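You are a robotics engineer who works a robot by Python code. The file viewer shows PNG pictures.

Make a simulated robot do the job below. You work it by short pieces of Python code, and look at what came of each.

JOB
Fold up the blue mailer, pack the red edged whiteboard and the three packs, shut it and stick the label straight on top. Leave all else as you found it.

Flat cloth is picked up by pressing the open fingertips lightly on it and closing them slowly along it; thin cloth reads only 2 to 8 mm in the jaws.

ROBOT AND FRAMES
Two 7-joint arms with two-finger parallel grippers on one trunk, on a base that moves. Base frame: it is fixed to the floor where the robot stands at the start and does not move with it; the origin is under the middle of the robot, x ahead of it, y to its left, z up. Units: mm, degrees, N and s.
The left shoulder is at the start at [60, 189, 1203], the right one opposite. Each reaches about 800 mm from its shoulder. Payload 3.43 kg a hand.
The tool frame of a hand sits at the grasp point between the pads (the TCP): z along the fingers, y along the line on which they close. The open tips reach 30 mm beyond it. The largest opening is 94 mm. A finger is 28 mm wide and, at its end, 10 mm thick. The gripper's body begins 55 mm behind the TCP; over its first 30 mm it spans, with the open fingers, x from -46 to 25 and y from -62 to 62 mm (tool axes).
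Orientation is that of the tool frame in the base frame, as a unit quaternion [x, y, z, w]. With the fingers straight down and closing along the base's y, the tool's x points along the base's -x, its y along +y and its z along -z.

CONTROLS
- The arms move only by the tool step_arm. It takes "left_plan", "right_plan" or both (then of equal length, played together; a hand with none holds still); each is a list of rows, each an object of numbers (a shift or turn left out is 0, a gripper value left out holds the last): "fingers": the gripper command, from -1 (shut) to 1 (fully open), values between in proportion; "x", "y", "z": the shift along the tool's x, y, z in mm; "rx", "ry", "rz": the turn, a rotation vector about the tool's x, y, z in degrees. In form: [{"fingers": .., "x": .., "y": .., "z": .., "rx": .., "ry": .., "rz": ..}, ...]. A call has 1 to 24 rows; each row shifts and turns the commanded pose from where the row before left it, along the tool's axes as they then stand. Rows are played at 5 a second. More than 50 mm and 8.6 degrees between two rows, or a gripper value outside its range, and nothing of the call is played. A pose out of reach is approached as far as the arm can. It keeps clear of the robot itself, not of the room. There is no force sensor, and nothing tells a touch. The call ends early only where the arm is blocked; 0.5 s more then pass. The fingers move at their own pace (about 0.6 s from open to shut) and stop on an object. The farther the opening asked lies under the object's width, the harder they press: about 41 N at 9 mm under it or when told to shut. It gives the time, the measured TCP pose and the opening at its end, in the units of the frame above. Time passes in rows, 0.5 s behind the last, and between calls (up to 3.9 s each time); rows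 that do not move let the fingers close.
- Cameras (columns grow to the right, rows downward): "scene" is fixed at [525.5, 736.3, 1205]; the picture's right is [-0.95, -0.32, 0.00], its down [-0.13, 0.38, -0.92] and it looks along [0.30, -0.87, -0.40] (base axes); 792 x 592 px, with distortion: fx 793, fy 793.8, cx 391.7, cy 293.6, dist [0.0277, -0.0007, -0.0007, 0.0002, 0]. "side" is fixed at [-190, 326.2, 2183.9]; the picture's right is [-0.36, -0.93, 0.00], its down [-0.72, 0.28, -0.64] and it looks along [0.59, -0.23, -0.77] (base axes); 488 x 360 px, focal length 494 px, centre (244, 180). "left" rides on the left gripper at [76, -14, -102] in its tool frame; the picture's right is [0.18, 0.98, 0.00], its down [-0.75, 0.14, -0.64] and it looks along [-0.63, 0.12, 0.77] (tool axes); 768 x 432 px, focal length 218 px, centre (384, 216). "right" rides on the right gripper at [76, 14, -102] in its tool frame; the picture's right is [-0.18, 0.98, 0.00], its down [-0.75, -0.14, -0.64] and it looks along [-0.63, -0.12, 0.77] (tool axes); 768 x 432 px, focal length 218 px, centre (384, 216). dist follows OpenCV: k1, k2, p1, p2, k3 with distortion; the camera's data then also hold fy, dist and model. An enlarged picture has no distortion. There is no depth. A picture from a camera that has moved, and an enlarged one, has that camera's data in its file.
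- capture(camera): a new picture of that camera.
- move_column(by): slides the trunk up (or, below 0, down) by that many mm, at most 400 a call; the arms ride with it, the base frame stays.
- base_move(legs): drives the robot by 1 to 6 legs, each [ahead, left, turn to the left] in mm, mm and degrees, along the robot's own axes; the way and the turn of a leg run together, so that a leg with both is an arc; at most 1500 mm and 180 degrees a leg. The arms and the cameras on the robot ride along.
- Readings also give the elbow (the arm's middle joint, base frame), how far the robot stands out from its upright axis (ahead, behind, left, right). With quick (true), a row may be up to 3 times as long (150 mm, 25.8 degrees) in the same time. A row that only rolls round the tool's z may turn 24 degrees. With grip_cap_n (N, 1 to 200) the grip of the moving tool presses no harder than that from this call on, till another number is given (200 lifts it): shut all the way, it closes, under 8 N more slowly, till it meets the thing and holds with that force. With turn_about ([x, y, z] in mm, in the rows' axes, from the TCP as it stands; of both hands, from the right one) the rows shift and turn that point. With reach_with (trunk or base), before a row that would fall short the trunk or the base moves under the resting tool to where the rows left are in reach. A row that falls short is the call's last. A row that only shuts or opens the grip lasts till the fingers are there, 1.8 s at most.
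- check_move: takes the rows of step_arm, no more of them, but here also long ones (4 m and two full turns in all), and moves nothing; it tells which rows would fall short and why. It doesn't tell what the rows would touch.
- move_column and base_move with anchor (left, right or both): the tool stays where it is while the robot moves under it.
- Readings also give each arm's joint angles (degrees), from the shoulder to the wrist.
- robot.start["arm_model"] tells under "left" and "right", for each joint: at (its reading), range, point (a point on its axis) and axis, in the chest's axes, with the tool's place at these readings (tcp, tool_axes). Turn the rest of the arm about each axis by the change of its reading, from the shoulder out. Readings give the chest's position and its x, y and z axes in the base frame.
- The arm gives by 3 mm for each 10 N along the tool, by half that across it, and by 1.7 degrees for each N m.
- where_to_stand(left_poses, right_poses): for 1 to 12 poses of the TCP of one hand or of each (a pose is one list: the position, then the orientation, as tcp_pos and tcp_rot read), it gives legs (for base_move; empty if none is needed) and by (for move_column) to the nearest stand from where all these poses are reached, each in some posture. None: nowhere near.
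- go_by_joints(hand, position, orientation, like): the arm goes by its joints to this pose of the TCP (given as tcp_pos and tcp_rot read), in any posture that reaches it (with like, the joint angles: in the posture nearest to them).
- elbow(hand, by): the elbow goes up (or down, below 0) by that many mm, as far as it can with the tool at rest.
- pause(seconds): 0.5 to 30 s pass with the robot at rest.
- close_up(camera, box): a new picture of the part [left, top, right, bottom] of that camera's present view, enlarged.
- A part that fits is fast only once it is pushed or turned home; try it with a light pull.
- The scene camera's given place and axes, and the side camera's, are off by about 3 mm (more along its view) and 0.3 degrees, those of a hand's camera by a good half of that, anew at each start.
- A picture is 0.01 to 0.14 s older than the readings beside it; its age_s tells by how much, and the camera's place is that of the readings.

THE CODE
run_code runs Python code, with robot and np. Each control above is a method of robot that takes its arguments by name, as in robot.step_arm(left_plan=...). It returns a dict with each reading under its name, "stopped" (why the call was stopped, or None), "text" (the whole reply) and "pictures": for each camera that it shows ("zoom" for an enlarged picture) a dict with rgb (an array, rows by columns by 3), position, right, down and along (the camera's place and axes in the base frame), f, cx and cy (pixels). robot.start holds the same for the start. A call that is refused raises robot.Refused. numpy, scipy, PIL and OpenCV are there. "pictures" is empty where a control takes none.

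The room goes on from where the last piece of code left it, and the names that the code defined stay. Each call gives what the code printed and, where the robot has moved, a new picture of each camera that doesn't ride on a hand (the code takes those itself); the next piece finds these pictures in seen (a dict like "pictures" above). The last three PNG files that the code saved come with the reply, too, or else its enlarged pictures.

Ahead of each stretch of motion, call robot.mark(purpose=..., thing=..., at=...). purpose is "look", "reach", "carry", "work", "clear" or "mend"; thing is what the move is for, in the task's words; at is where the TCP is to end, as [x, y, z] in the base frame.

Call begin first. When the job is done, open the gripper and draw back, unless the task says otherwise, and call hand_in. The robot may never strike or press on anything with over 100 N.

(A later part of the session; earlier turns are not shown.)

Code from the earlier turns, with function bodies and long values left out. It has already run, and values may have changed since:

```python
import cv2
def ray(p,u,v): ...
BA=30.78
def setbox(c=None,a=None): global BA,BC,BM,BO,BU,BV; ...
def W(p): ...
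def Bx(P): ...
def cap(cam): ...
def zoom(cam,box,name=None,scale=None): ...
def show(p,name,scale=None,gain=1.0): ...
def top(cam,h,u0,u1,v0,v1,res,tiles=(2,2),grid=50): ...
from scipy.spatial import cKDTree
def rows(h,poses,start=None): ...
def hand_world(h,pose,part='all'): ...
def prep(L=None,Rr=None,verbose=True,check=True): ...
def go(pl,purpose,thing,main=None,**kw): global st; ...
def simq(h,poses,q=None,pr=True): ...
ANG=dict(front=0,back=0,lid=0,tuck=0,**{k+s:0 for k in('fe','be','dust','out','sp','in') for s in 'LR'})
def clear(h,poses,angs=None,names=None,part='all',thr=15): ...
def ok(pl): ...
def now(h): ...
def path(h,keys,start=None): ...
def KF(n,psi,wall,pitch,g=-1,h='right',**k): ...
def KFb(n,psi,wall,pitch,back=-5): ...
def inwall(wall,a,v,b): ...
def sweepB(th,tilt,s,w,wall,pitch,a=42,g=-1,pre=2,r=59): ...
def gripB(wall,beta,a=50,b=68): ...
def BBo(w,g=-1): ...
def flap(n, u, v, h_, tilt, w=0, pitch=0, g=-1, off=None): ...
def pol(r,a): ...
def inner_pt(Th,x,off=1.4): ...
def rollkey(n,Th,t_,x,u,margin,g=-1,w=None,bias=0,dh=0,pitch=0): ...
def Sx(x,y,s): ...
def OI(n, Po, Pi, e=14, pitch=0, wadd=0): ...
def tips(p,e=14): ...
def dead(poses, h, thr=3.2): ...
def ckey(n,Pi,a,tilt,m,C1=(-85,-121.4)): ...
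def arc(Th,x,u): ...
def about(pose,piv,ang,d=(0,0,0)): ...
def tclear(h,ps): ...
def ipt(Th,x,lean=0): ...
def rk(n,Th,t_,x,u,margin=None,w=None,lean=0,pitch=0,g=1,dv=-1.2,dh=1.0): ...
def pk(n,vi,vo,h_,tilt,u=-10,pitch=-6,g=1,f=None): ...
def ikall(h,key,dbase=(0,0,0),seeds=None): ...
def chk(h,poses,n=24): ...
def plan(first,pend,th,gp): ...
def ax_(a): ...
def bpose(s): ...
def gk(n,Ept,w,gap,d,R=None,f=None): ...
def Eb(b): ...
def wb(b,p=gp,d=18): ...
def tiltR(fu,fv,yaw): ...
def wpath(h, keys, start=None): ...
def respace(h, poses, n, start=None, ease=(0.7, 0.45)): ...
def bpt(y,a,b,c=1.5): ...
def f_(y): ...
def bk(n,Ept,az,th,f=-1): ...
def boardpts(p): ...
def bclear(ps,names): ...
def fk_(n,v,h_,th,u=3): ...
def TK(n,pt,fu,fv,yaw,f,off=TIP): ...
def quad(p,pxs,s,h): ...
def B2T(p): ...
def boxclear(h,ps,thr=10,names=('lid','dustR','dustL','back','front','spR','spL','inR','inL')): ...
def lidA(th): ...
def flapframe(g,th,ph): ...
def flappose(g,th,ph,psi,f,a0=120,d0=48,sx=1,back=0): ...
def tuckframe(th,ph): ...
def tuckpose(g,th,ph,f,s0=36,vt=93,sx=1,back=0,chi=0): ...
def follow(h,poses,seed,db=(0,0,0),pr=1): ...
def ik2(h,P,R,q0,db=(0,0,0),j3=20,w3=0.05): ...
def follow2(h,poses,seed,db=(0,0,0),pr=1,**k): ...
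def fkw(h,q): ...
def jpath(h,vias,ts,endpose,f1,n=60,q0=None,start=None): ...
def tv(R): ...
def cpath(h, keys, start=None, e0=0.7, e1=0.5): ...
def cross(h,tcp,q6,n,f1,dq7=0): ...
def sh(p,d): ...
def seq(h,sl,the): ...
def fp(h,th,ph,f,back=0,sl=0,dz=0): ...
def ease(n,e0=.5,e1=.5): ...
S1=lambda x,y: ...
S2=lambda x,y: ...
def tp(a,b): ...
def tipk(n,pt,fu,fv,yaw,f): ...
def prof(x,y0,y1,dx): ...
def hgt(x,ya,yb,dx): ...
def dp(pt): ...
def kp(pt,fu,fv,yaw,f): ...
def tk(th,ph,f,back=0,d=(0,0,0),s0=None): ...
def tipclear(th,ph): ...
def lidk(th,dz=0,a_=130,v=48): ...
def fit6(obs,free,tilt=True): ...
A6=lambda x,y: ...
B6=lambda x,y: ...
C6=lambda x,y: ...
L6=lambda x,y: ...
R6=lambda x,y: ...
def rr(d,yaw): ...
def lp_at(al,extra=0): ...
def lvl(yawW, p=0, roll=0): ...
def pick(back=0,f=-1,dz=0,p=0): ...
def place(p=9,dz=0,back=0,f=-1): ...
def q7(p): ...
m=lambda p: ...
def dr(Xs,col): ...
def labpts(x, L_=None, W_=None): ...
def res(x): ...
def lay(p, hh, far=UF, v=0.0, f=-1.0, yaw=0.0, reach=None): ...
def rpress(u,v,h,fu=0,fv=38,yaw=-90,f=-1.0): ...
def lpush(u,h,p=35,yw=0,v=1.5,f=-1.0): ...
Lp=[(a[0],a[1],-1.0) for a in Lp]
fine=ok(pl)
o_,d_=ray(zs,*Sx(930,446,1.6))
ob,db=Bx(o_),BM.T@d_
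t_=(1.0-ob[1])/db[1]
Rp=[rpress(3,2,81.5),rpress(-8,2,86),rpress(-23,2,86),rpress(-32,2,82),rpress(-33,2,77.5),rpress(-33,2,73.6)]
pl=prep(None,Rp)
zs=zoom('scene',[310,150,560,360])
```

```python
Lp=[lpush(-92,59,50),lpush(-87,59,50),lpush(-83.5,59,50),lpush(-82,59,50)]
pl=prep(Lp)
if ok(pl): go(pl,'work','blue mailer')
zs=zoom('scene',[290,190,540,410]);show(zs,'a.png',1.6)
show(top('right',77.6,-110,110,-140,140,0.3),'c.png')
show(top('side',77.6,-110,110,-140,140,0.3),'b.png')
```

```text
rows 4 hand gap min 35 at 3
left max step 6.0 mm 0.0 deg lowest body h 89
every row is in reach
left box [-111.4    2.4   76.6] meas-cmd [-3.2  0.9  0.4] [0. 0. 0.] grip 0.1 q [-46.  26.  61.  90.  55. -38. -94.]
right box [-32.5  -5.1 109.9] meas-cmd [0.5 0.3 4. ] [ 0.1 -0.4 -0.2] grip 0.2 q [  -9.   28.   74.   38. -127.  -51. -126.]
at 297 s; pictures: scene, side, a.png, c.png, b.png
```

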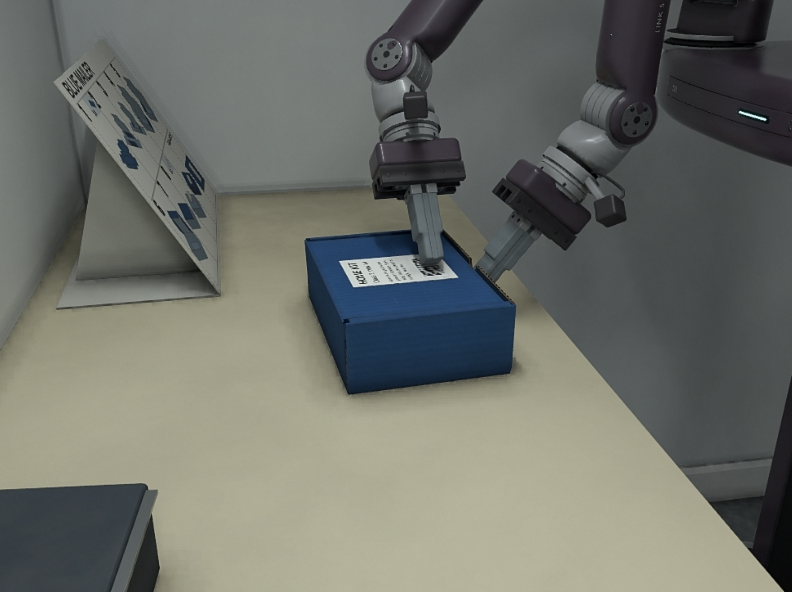

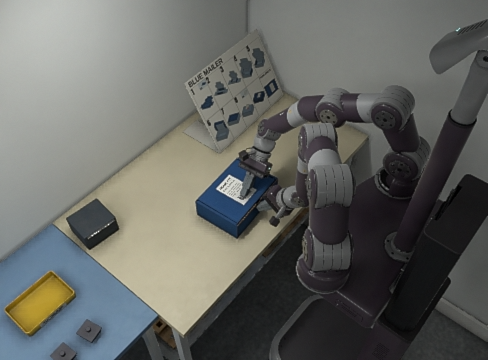

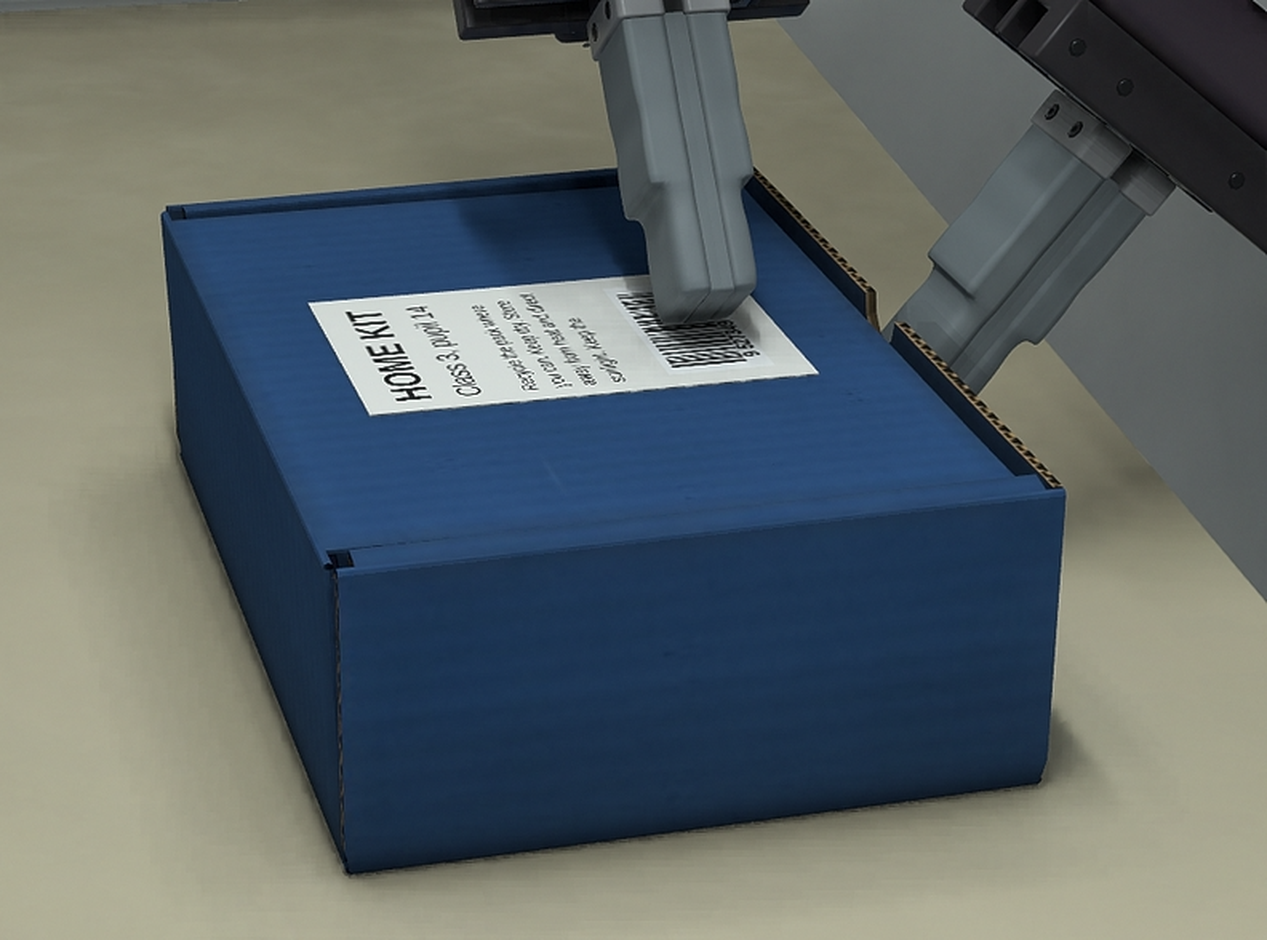

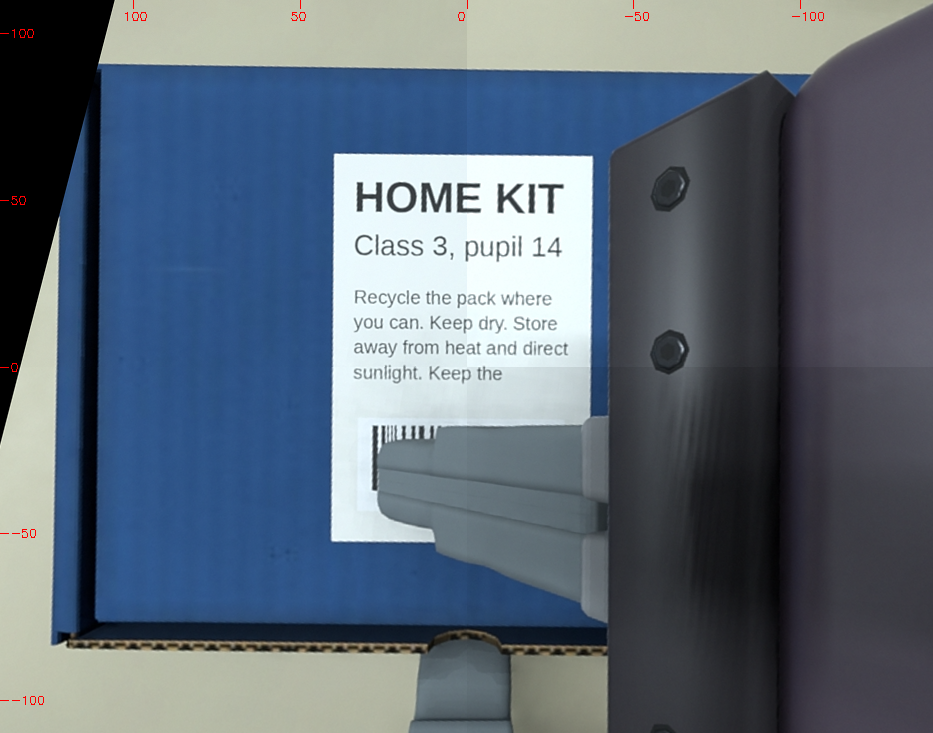

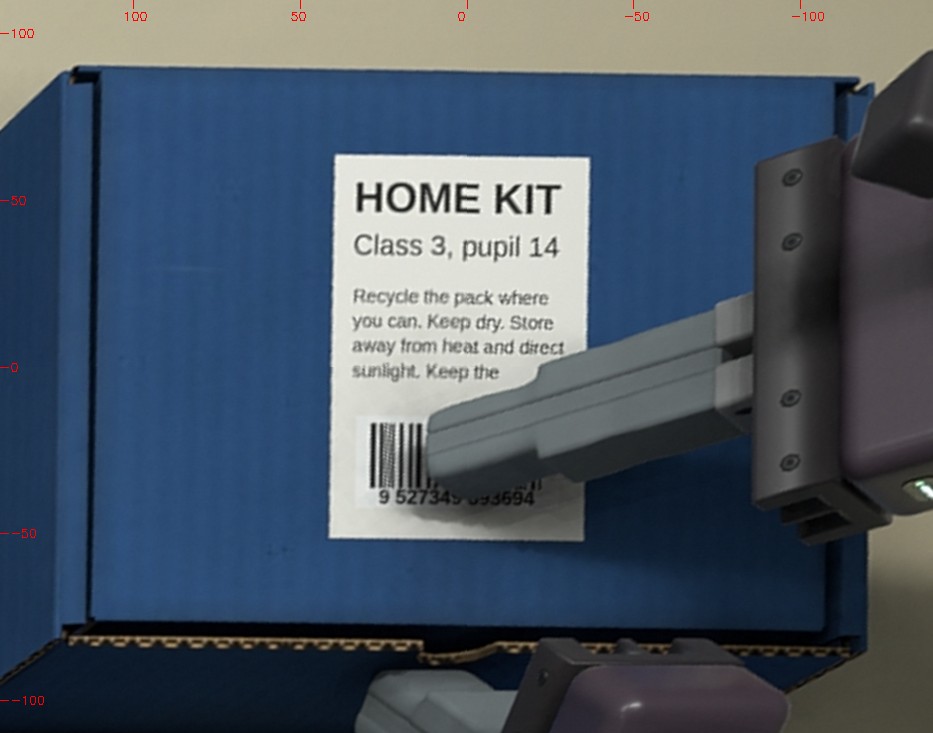

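```python
Lp=cpath('left',[(1,lpush(-93,61,50)),(2,lpush(-102,104,52,v=22)),(2,lpush(-92,160,52,v=85,f=0.2)),(3,lpush(-75,200,52,v=170,f=1.0))],e0=.8,e1=.4)
Rp=cpath('right',[(1,rpress(-33,2,80)),(2,rpress(-24,-16,118,f=-0.6)),(2,rpress(-8,-62,165,f=0.5)),(3,rpress(5,-125,200,f=1.0))],e0=.8,e1=.4)
Lp=dead(Lp,'left');Rp=dead(Rp,'right');Lp[-1]=(Lp[-1][0],Lp[-1][1],1.0);Rp[-1]=(Rp[-1][0],Rp[-1][1],1.0)
for a,b in zip(Lp,Rp): print(Bx(a[0]).round(0),round(a[2],2),Bx(b[0]).round(0),round(b[2],2))
pl=prep(Lp,Rp)
clear('left',Lp,ANG,thr=12);clear('right',Rp,ANG,thr=12)
_=simq('right',Rp);_=simq('left',Lp)
# the instruction stand: nearest points
print('right hand max u',max(((hand_world('right',p)-BO)@BM)[:,0].max() for p in Rp))
```

```text
[-119.    1.   78.] -1.0 [-33.  -5. 112.] -1.0
[-125.    8.   95.] -1.0 [-30. -11. 128.] -0.87
[-128.   22.  122.] -1.0 [-24. -23. 150.] -0.6
[-124.   50.  152.] -0.49 [-16. -44. 175.] -0.04
[-118.   85.  178.] 0.2 [ -8. -69. 197.] 0.5
[-111.  118.  196.] 0.55 [ -2. -94. 212.] 0.73
[-105.  150.  209.] 0.83 [   2. -117.  225.] 0.9
[-101.  170.  218.] 1.0 [   5. -132.  232.] 1.0
rows 8 hand gap min 46 at 0
left max step 44.4 mm 1.0 deg lowest body h 91
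right max step 34.6 mm 0.0 deg lowest body h 131
every row is in reach
0 tip [-100.    2.   55.] {'front': 2.0, 'tuck': 11.9}
1 tip [-106.    8.   72.] {'front': 7.1}
0 tip [-33.  13.  89.] {'lid': 2.9}
[-33.  -5. 112.] [  -9.   28.   73.   38. -128.  -51. -125.] 0.0
[-30. -11. 128.] [  -8.   26.   73.   39. -129.  -53. -124.] 0.0
[-24. -23. 150.] [  -7.   24.   72.   40. -132.  -55. -122.] 0.0
[-16. -44. 175.] [  -4.   22.   69.   41. -134.  -59. -121.] 0.0
[ -8. -69. 197.] [  -1.   22.   67.   40. -137.  -63. -120.] 0.0
[ -2. -94. 212.] [   2.   22.   65.   40. -138.  -67. -120.] 0.0
[   2. -117.  225.] [   5.   23.   62.   38. -140.  -70. -120.] 0.0
[   5. -132.  232.] [   7.   24.   61.   38. -141.  -72. -120.] 0.0
[-119.    1.   78.] [-47.  26.  61.  91.  55. -39. -93.] 0.0
[-125.    8.   95.] [-47.  21.  60.  95.  56. -37. -94.] 0.0
[-128.   22.  122.] [-45.  15.  59. 102.  56. -35. -96.] 0.0
[-124.   50.  152.] [-40.   7.  58. 109.  52. -34. -97.] 0.0
[-118.   85.  178.] [-32.  -1.  58. 115.  46. -32. -99.] 0.0
[-111.  118.  196.] [ -24.   -7.   58.  119.   39.  -30. -100.] 0.0
[-105.  150.  209.] [ -15.  -12.   58.  121.   30.  -26. -100.] 0.0
[-101.  170.  218.] [  -9.  -15.   58.  122.   24.  -24. -100.] 0.0
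right hand max u 67.00000000000003
at 297 s; pictures: scene, side
```

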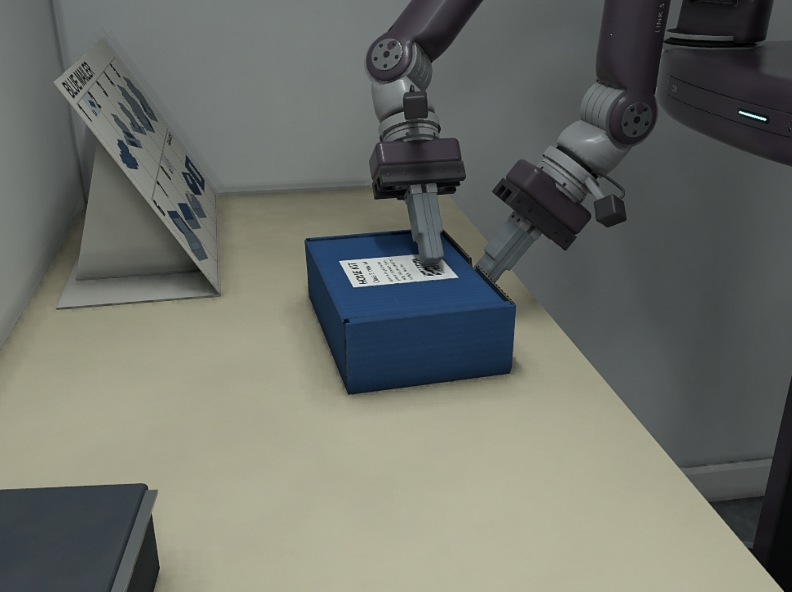

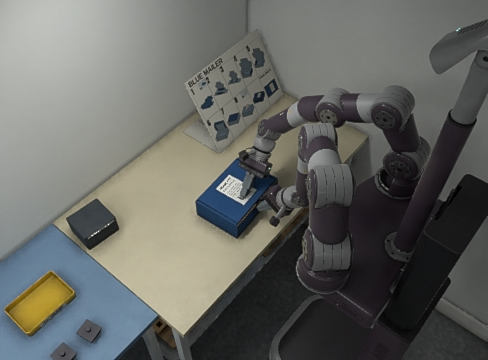

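```python
if ok(pl): go(pl,'clear','blue mailer',main='left')
zs=zoom('scene',[290,190,540,410]);show(zs,'a.png',1.6)
show(top('side',77.6,-110,110,-140,140,0.3),'b.png')
show(cap('right'),'c.png',1.6)
```

```text
left box [-100.1  170.5  219.3] meas-cmd [0.5 0.5 1.2] [0.3 0.1 0.1] grip 93.9 q [ -9. -10.  54. 125.  22. -27. -98.]
right box [   5.1 -134.1  231.2] meas-cmd [ 0.1 -1.7 -1.1] [ 0.1 -0.2 -0.2] grip 94.1 q [   7.   23.   63.   36. -141.  -72. -120.]
at 299 s; pictures: scene, side, a.png, b.png, c.png
```

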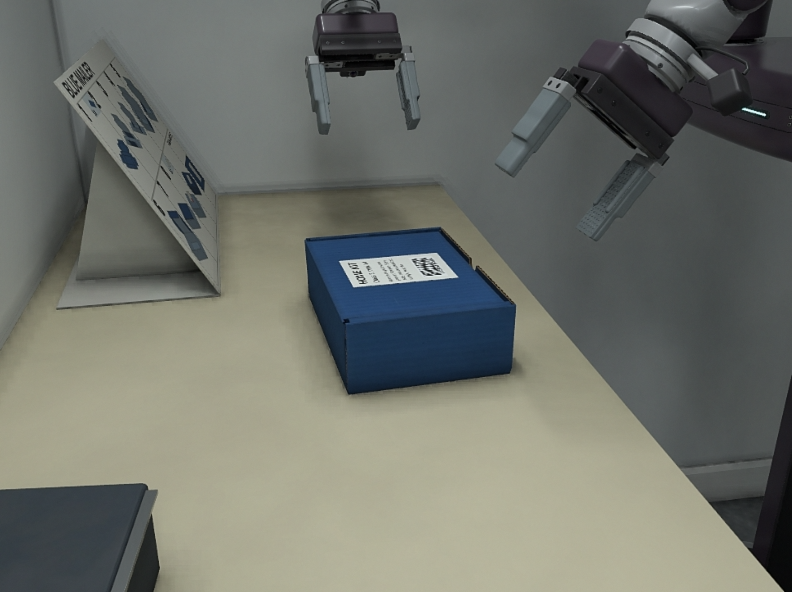

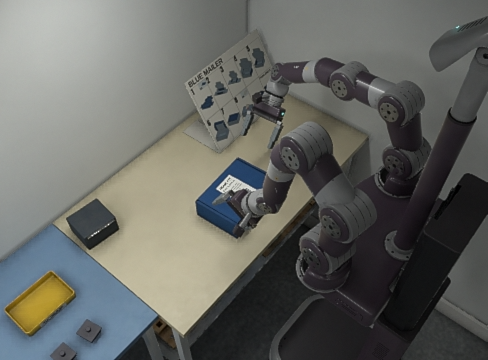

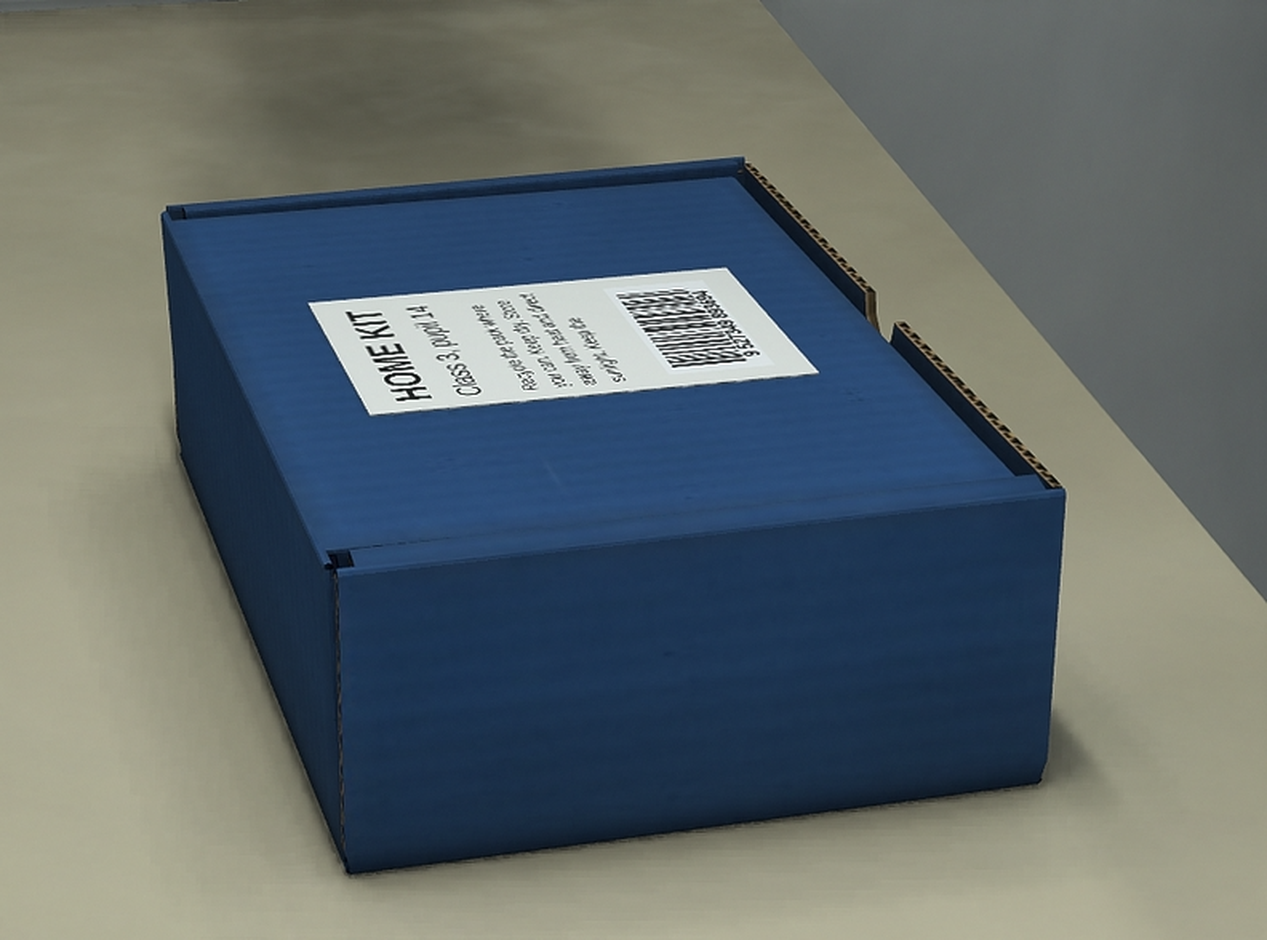

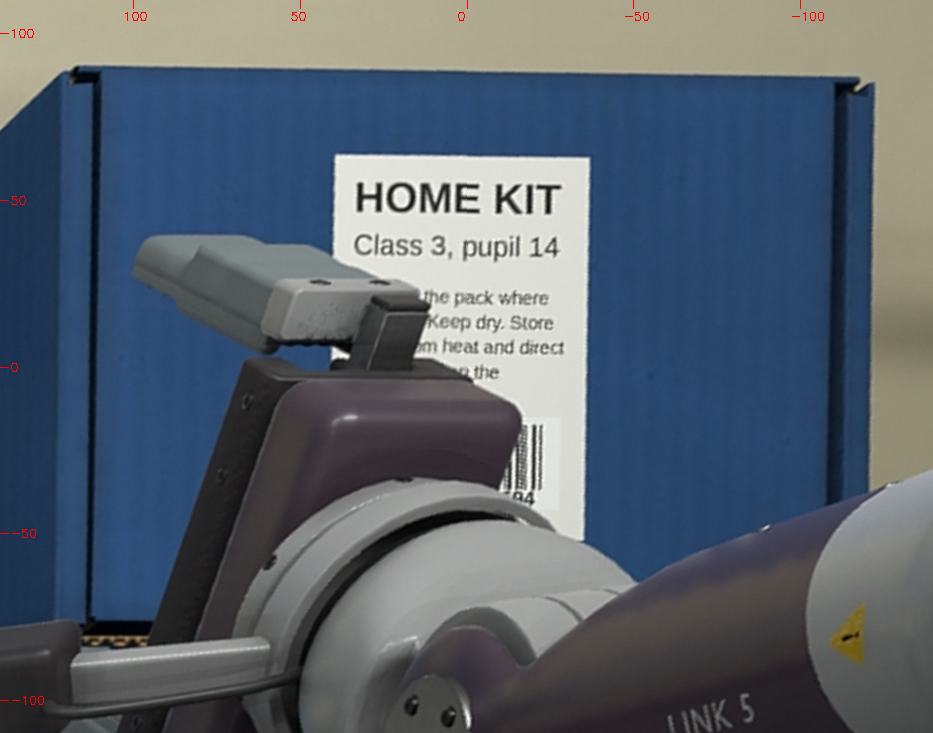

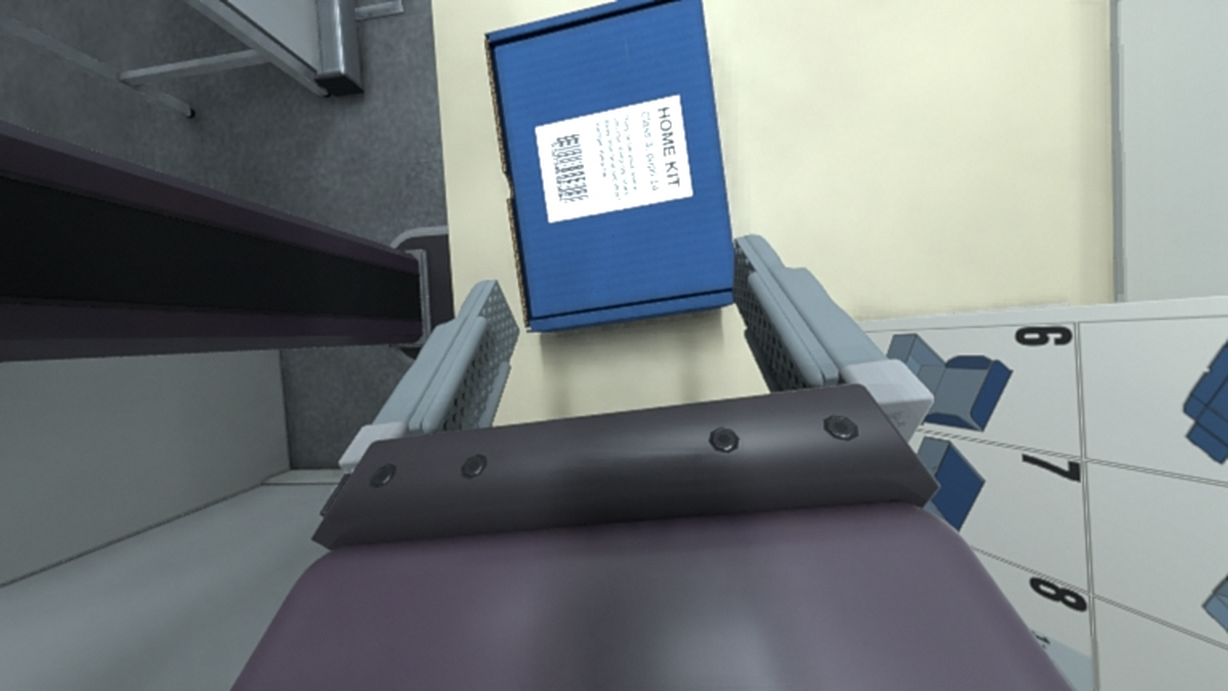

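```python
a=np.asarray(robot.start['pictures']['side']['rgb']);b=np.asarray(cap('side')['rgb'])
show(np.hstack([a,b]),'a.png',1.7)
a=np.asarray(robot.start['pictures']['scene']['rgb']);b=np.asarray(cap('scene')['rgb'])
show(np.hstack([a,b]),'b.png',1.0)
t=top('right',77.6,-110,110,-140,140,0.3,tiles=(1,1));show(t,'c.png')
m=(t.min(2)>150)&(t[...,2].astype(int)>=t[...,0].astype(int)-4);m[:100]=0;m[600:]=0;m[:,:250]=0;m[:,680:]=0
c=max(cv2.findContours(m.astype('uint8'),cv2.RETR_EXTERNAL,cv2.CHAIN_APPROX_NONE)[0],key=cv2.contourArea);r=cv2.minAreaRect(c)
print('label centre u,v',110-r[0][1]*.3,140-r[0][0]*.3,'size',np.array(r[1])*.3,'ang',r[2])
bl=(t[...,2].astype(int)-t[...,0]>40)
xs=np.arange(150,780,10);ys=[np.argmax(bl[25:,x])+25 for x in xs];k=np.polyfit(xs,ys,1);print('back edge ang',np.degrees(np.arctan(k[0])),'u',110-np.polyval(k,r[0][0])*.3)
```

```text
label centre u,v 4.88229064941406 2.4409545898437557 size [ 76.62778015 114.59559631] ang 0.3744768500328064
back edge ang 0.7928820463588703 u 87.2251501156035
at 299 s; pictures: a.png, b.png, c.png
```

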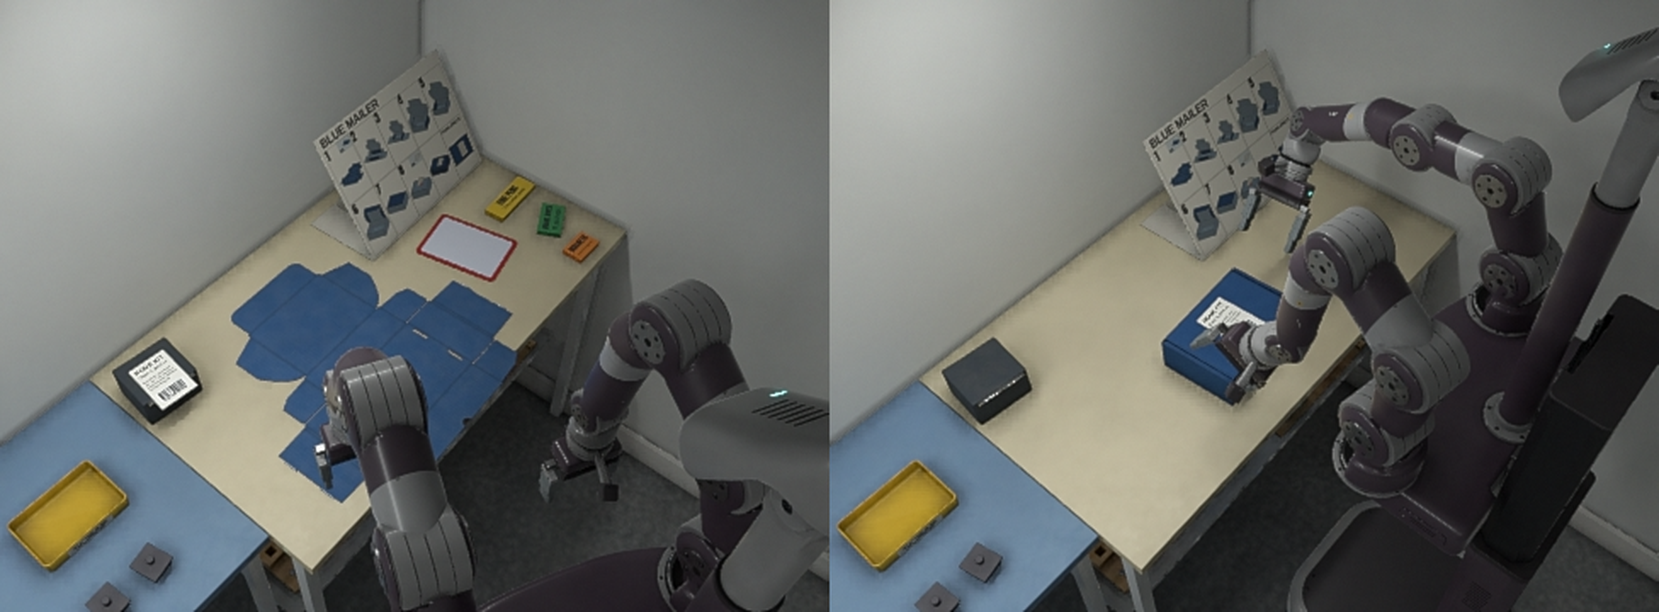

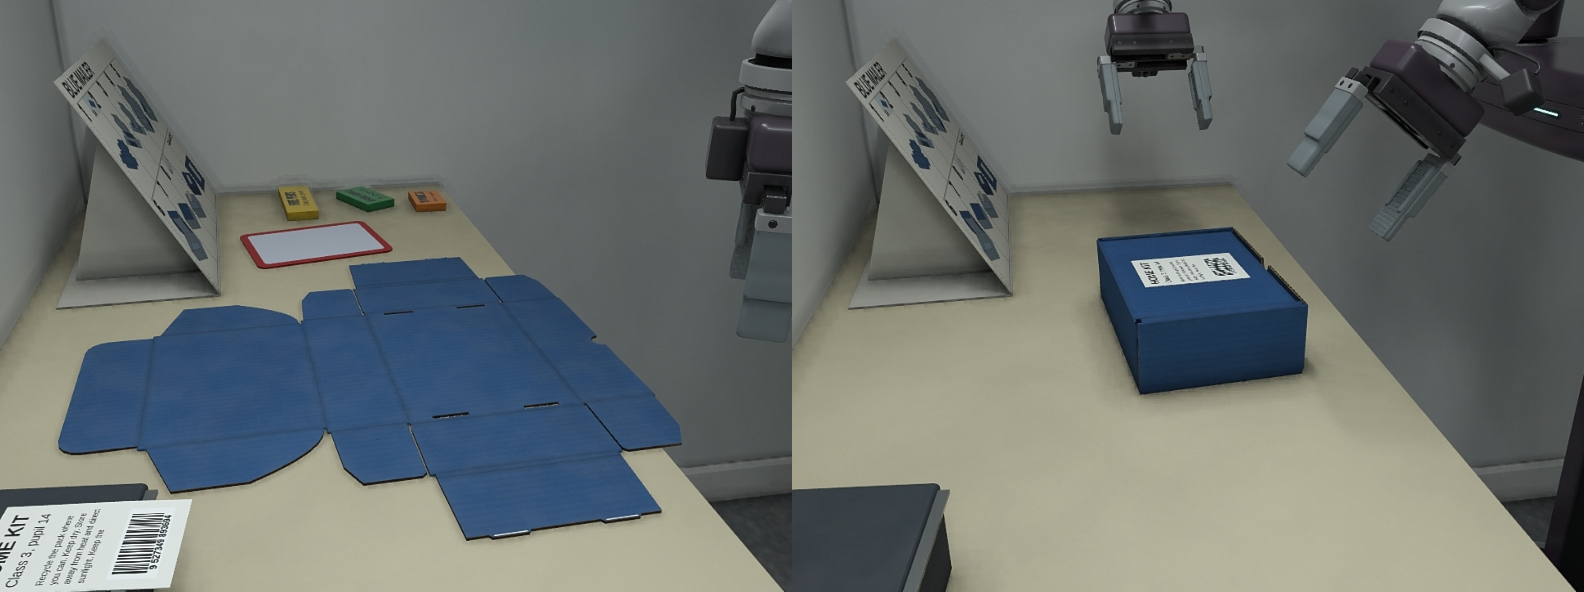

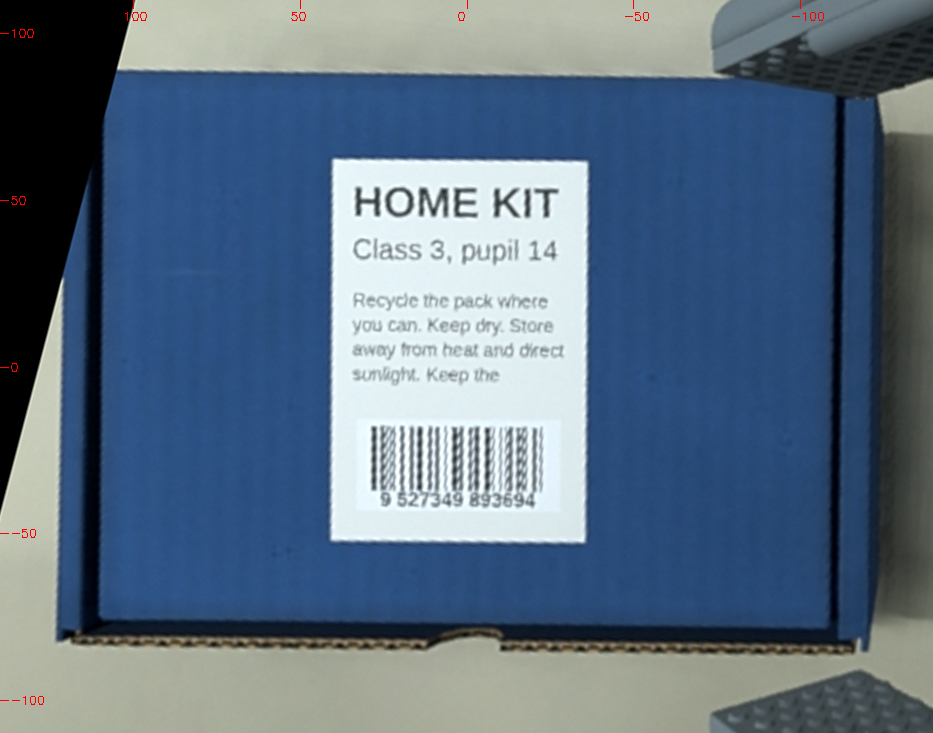

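Request:
hand_in()

```text
Handed in.
```

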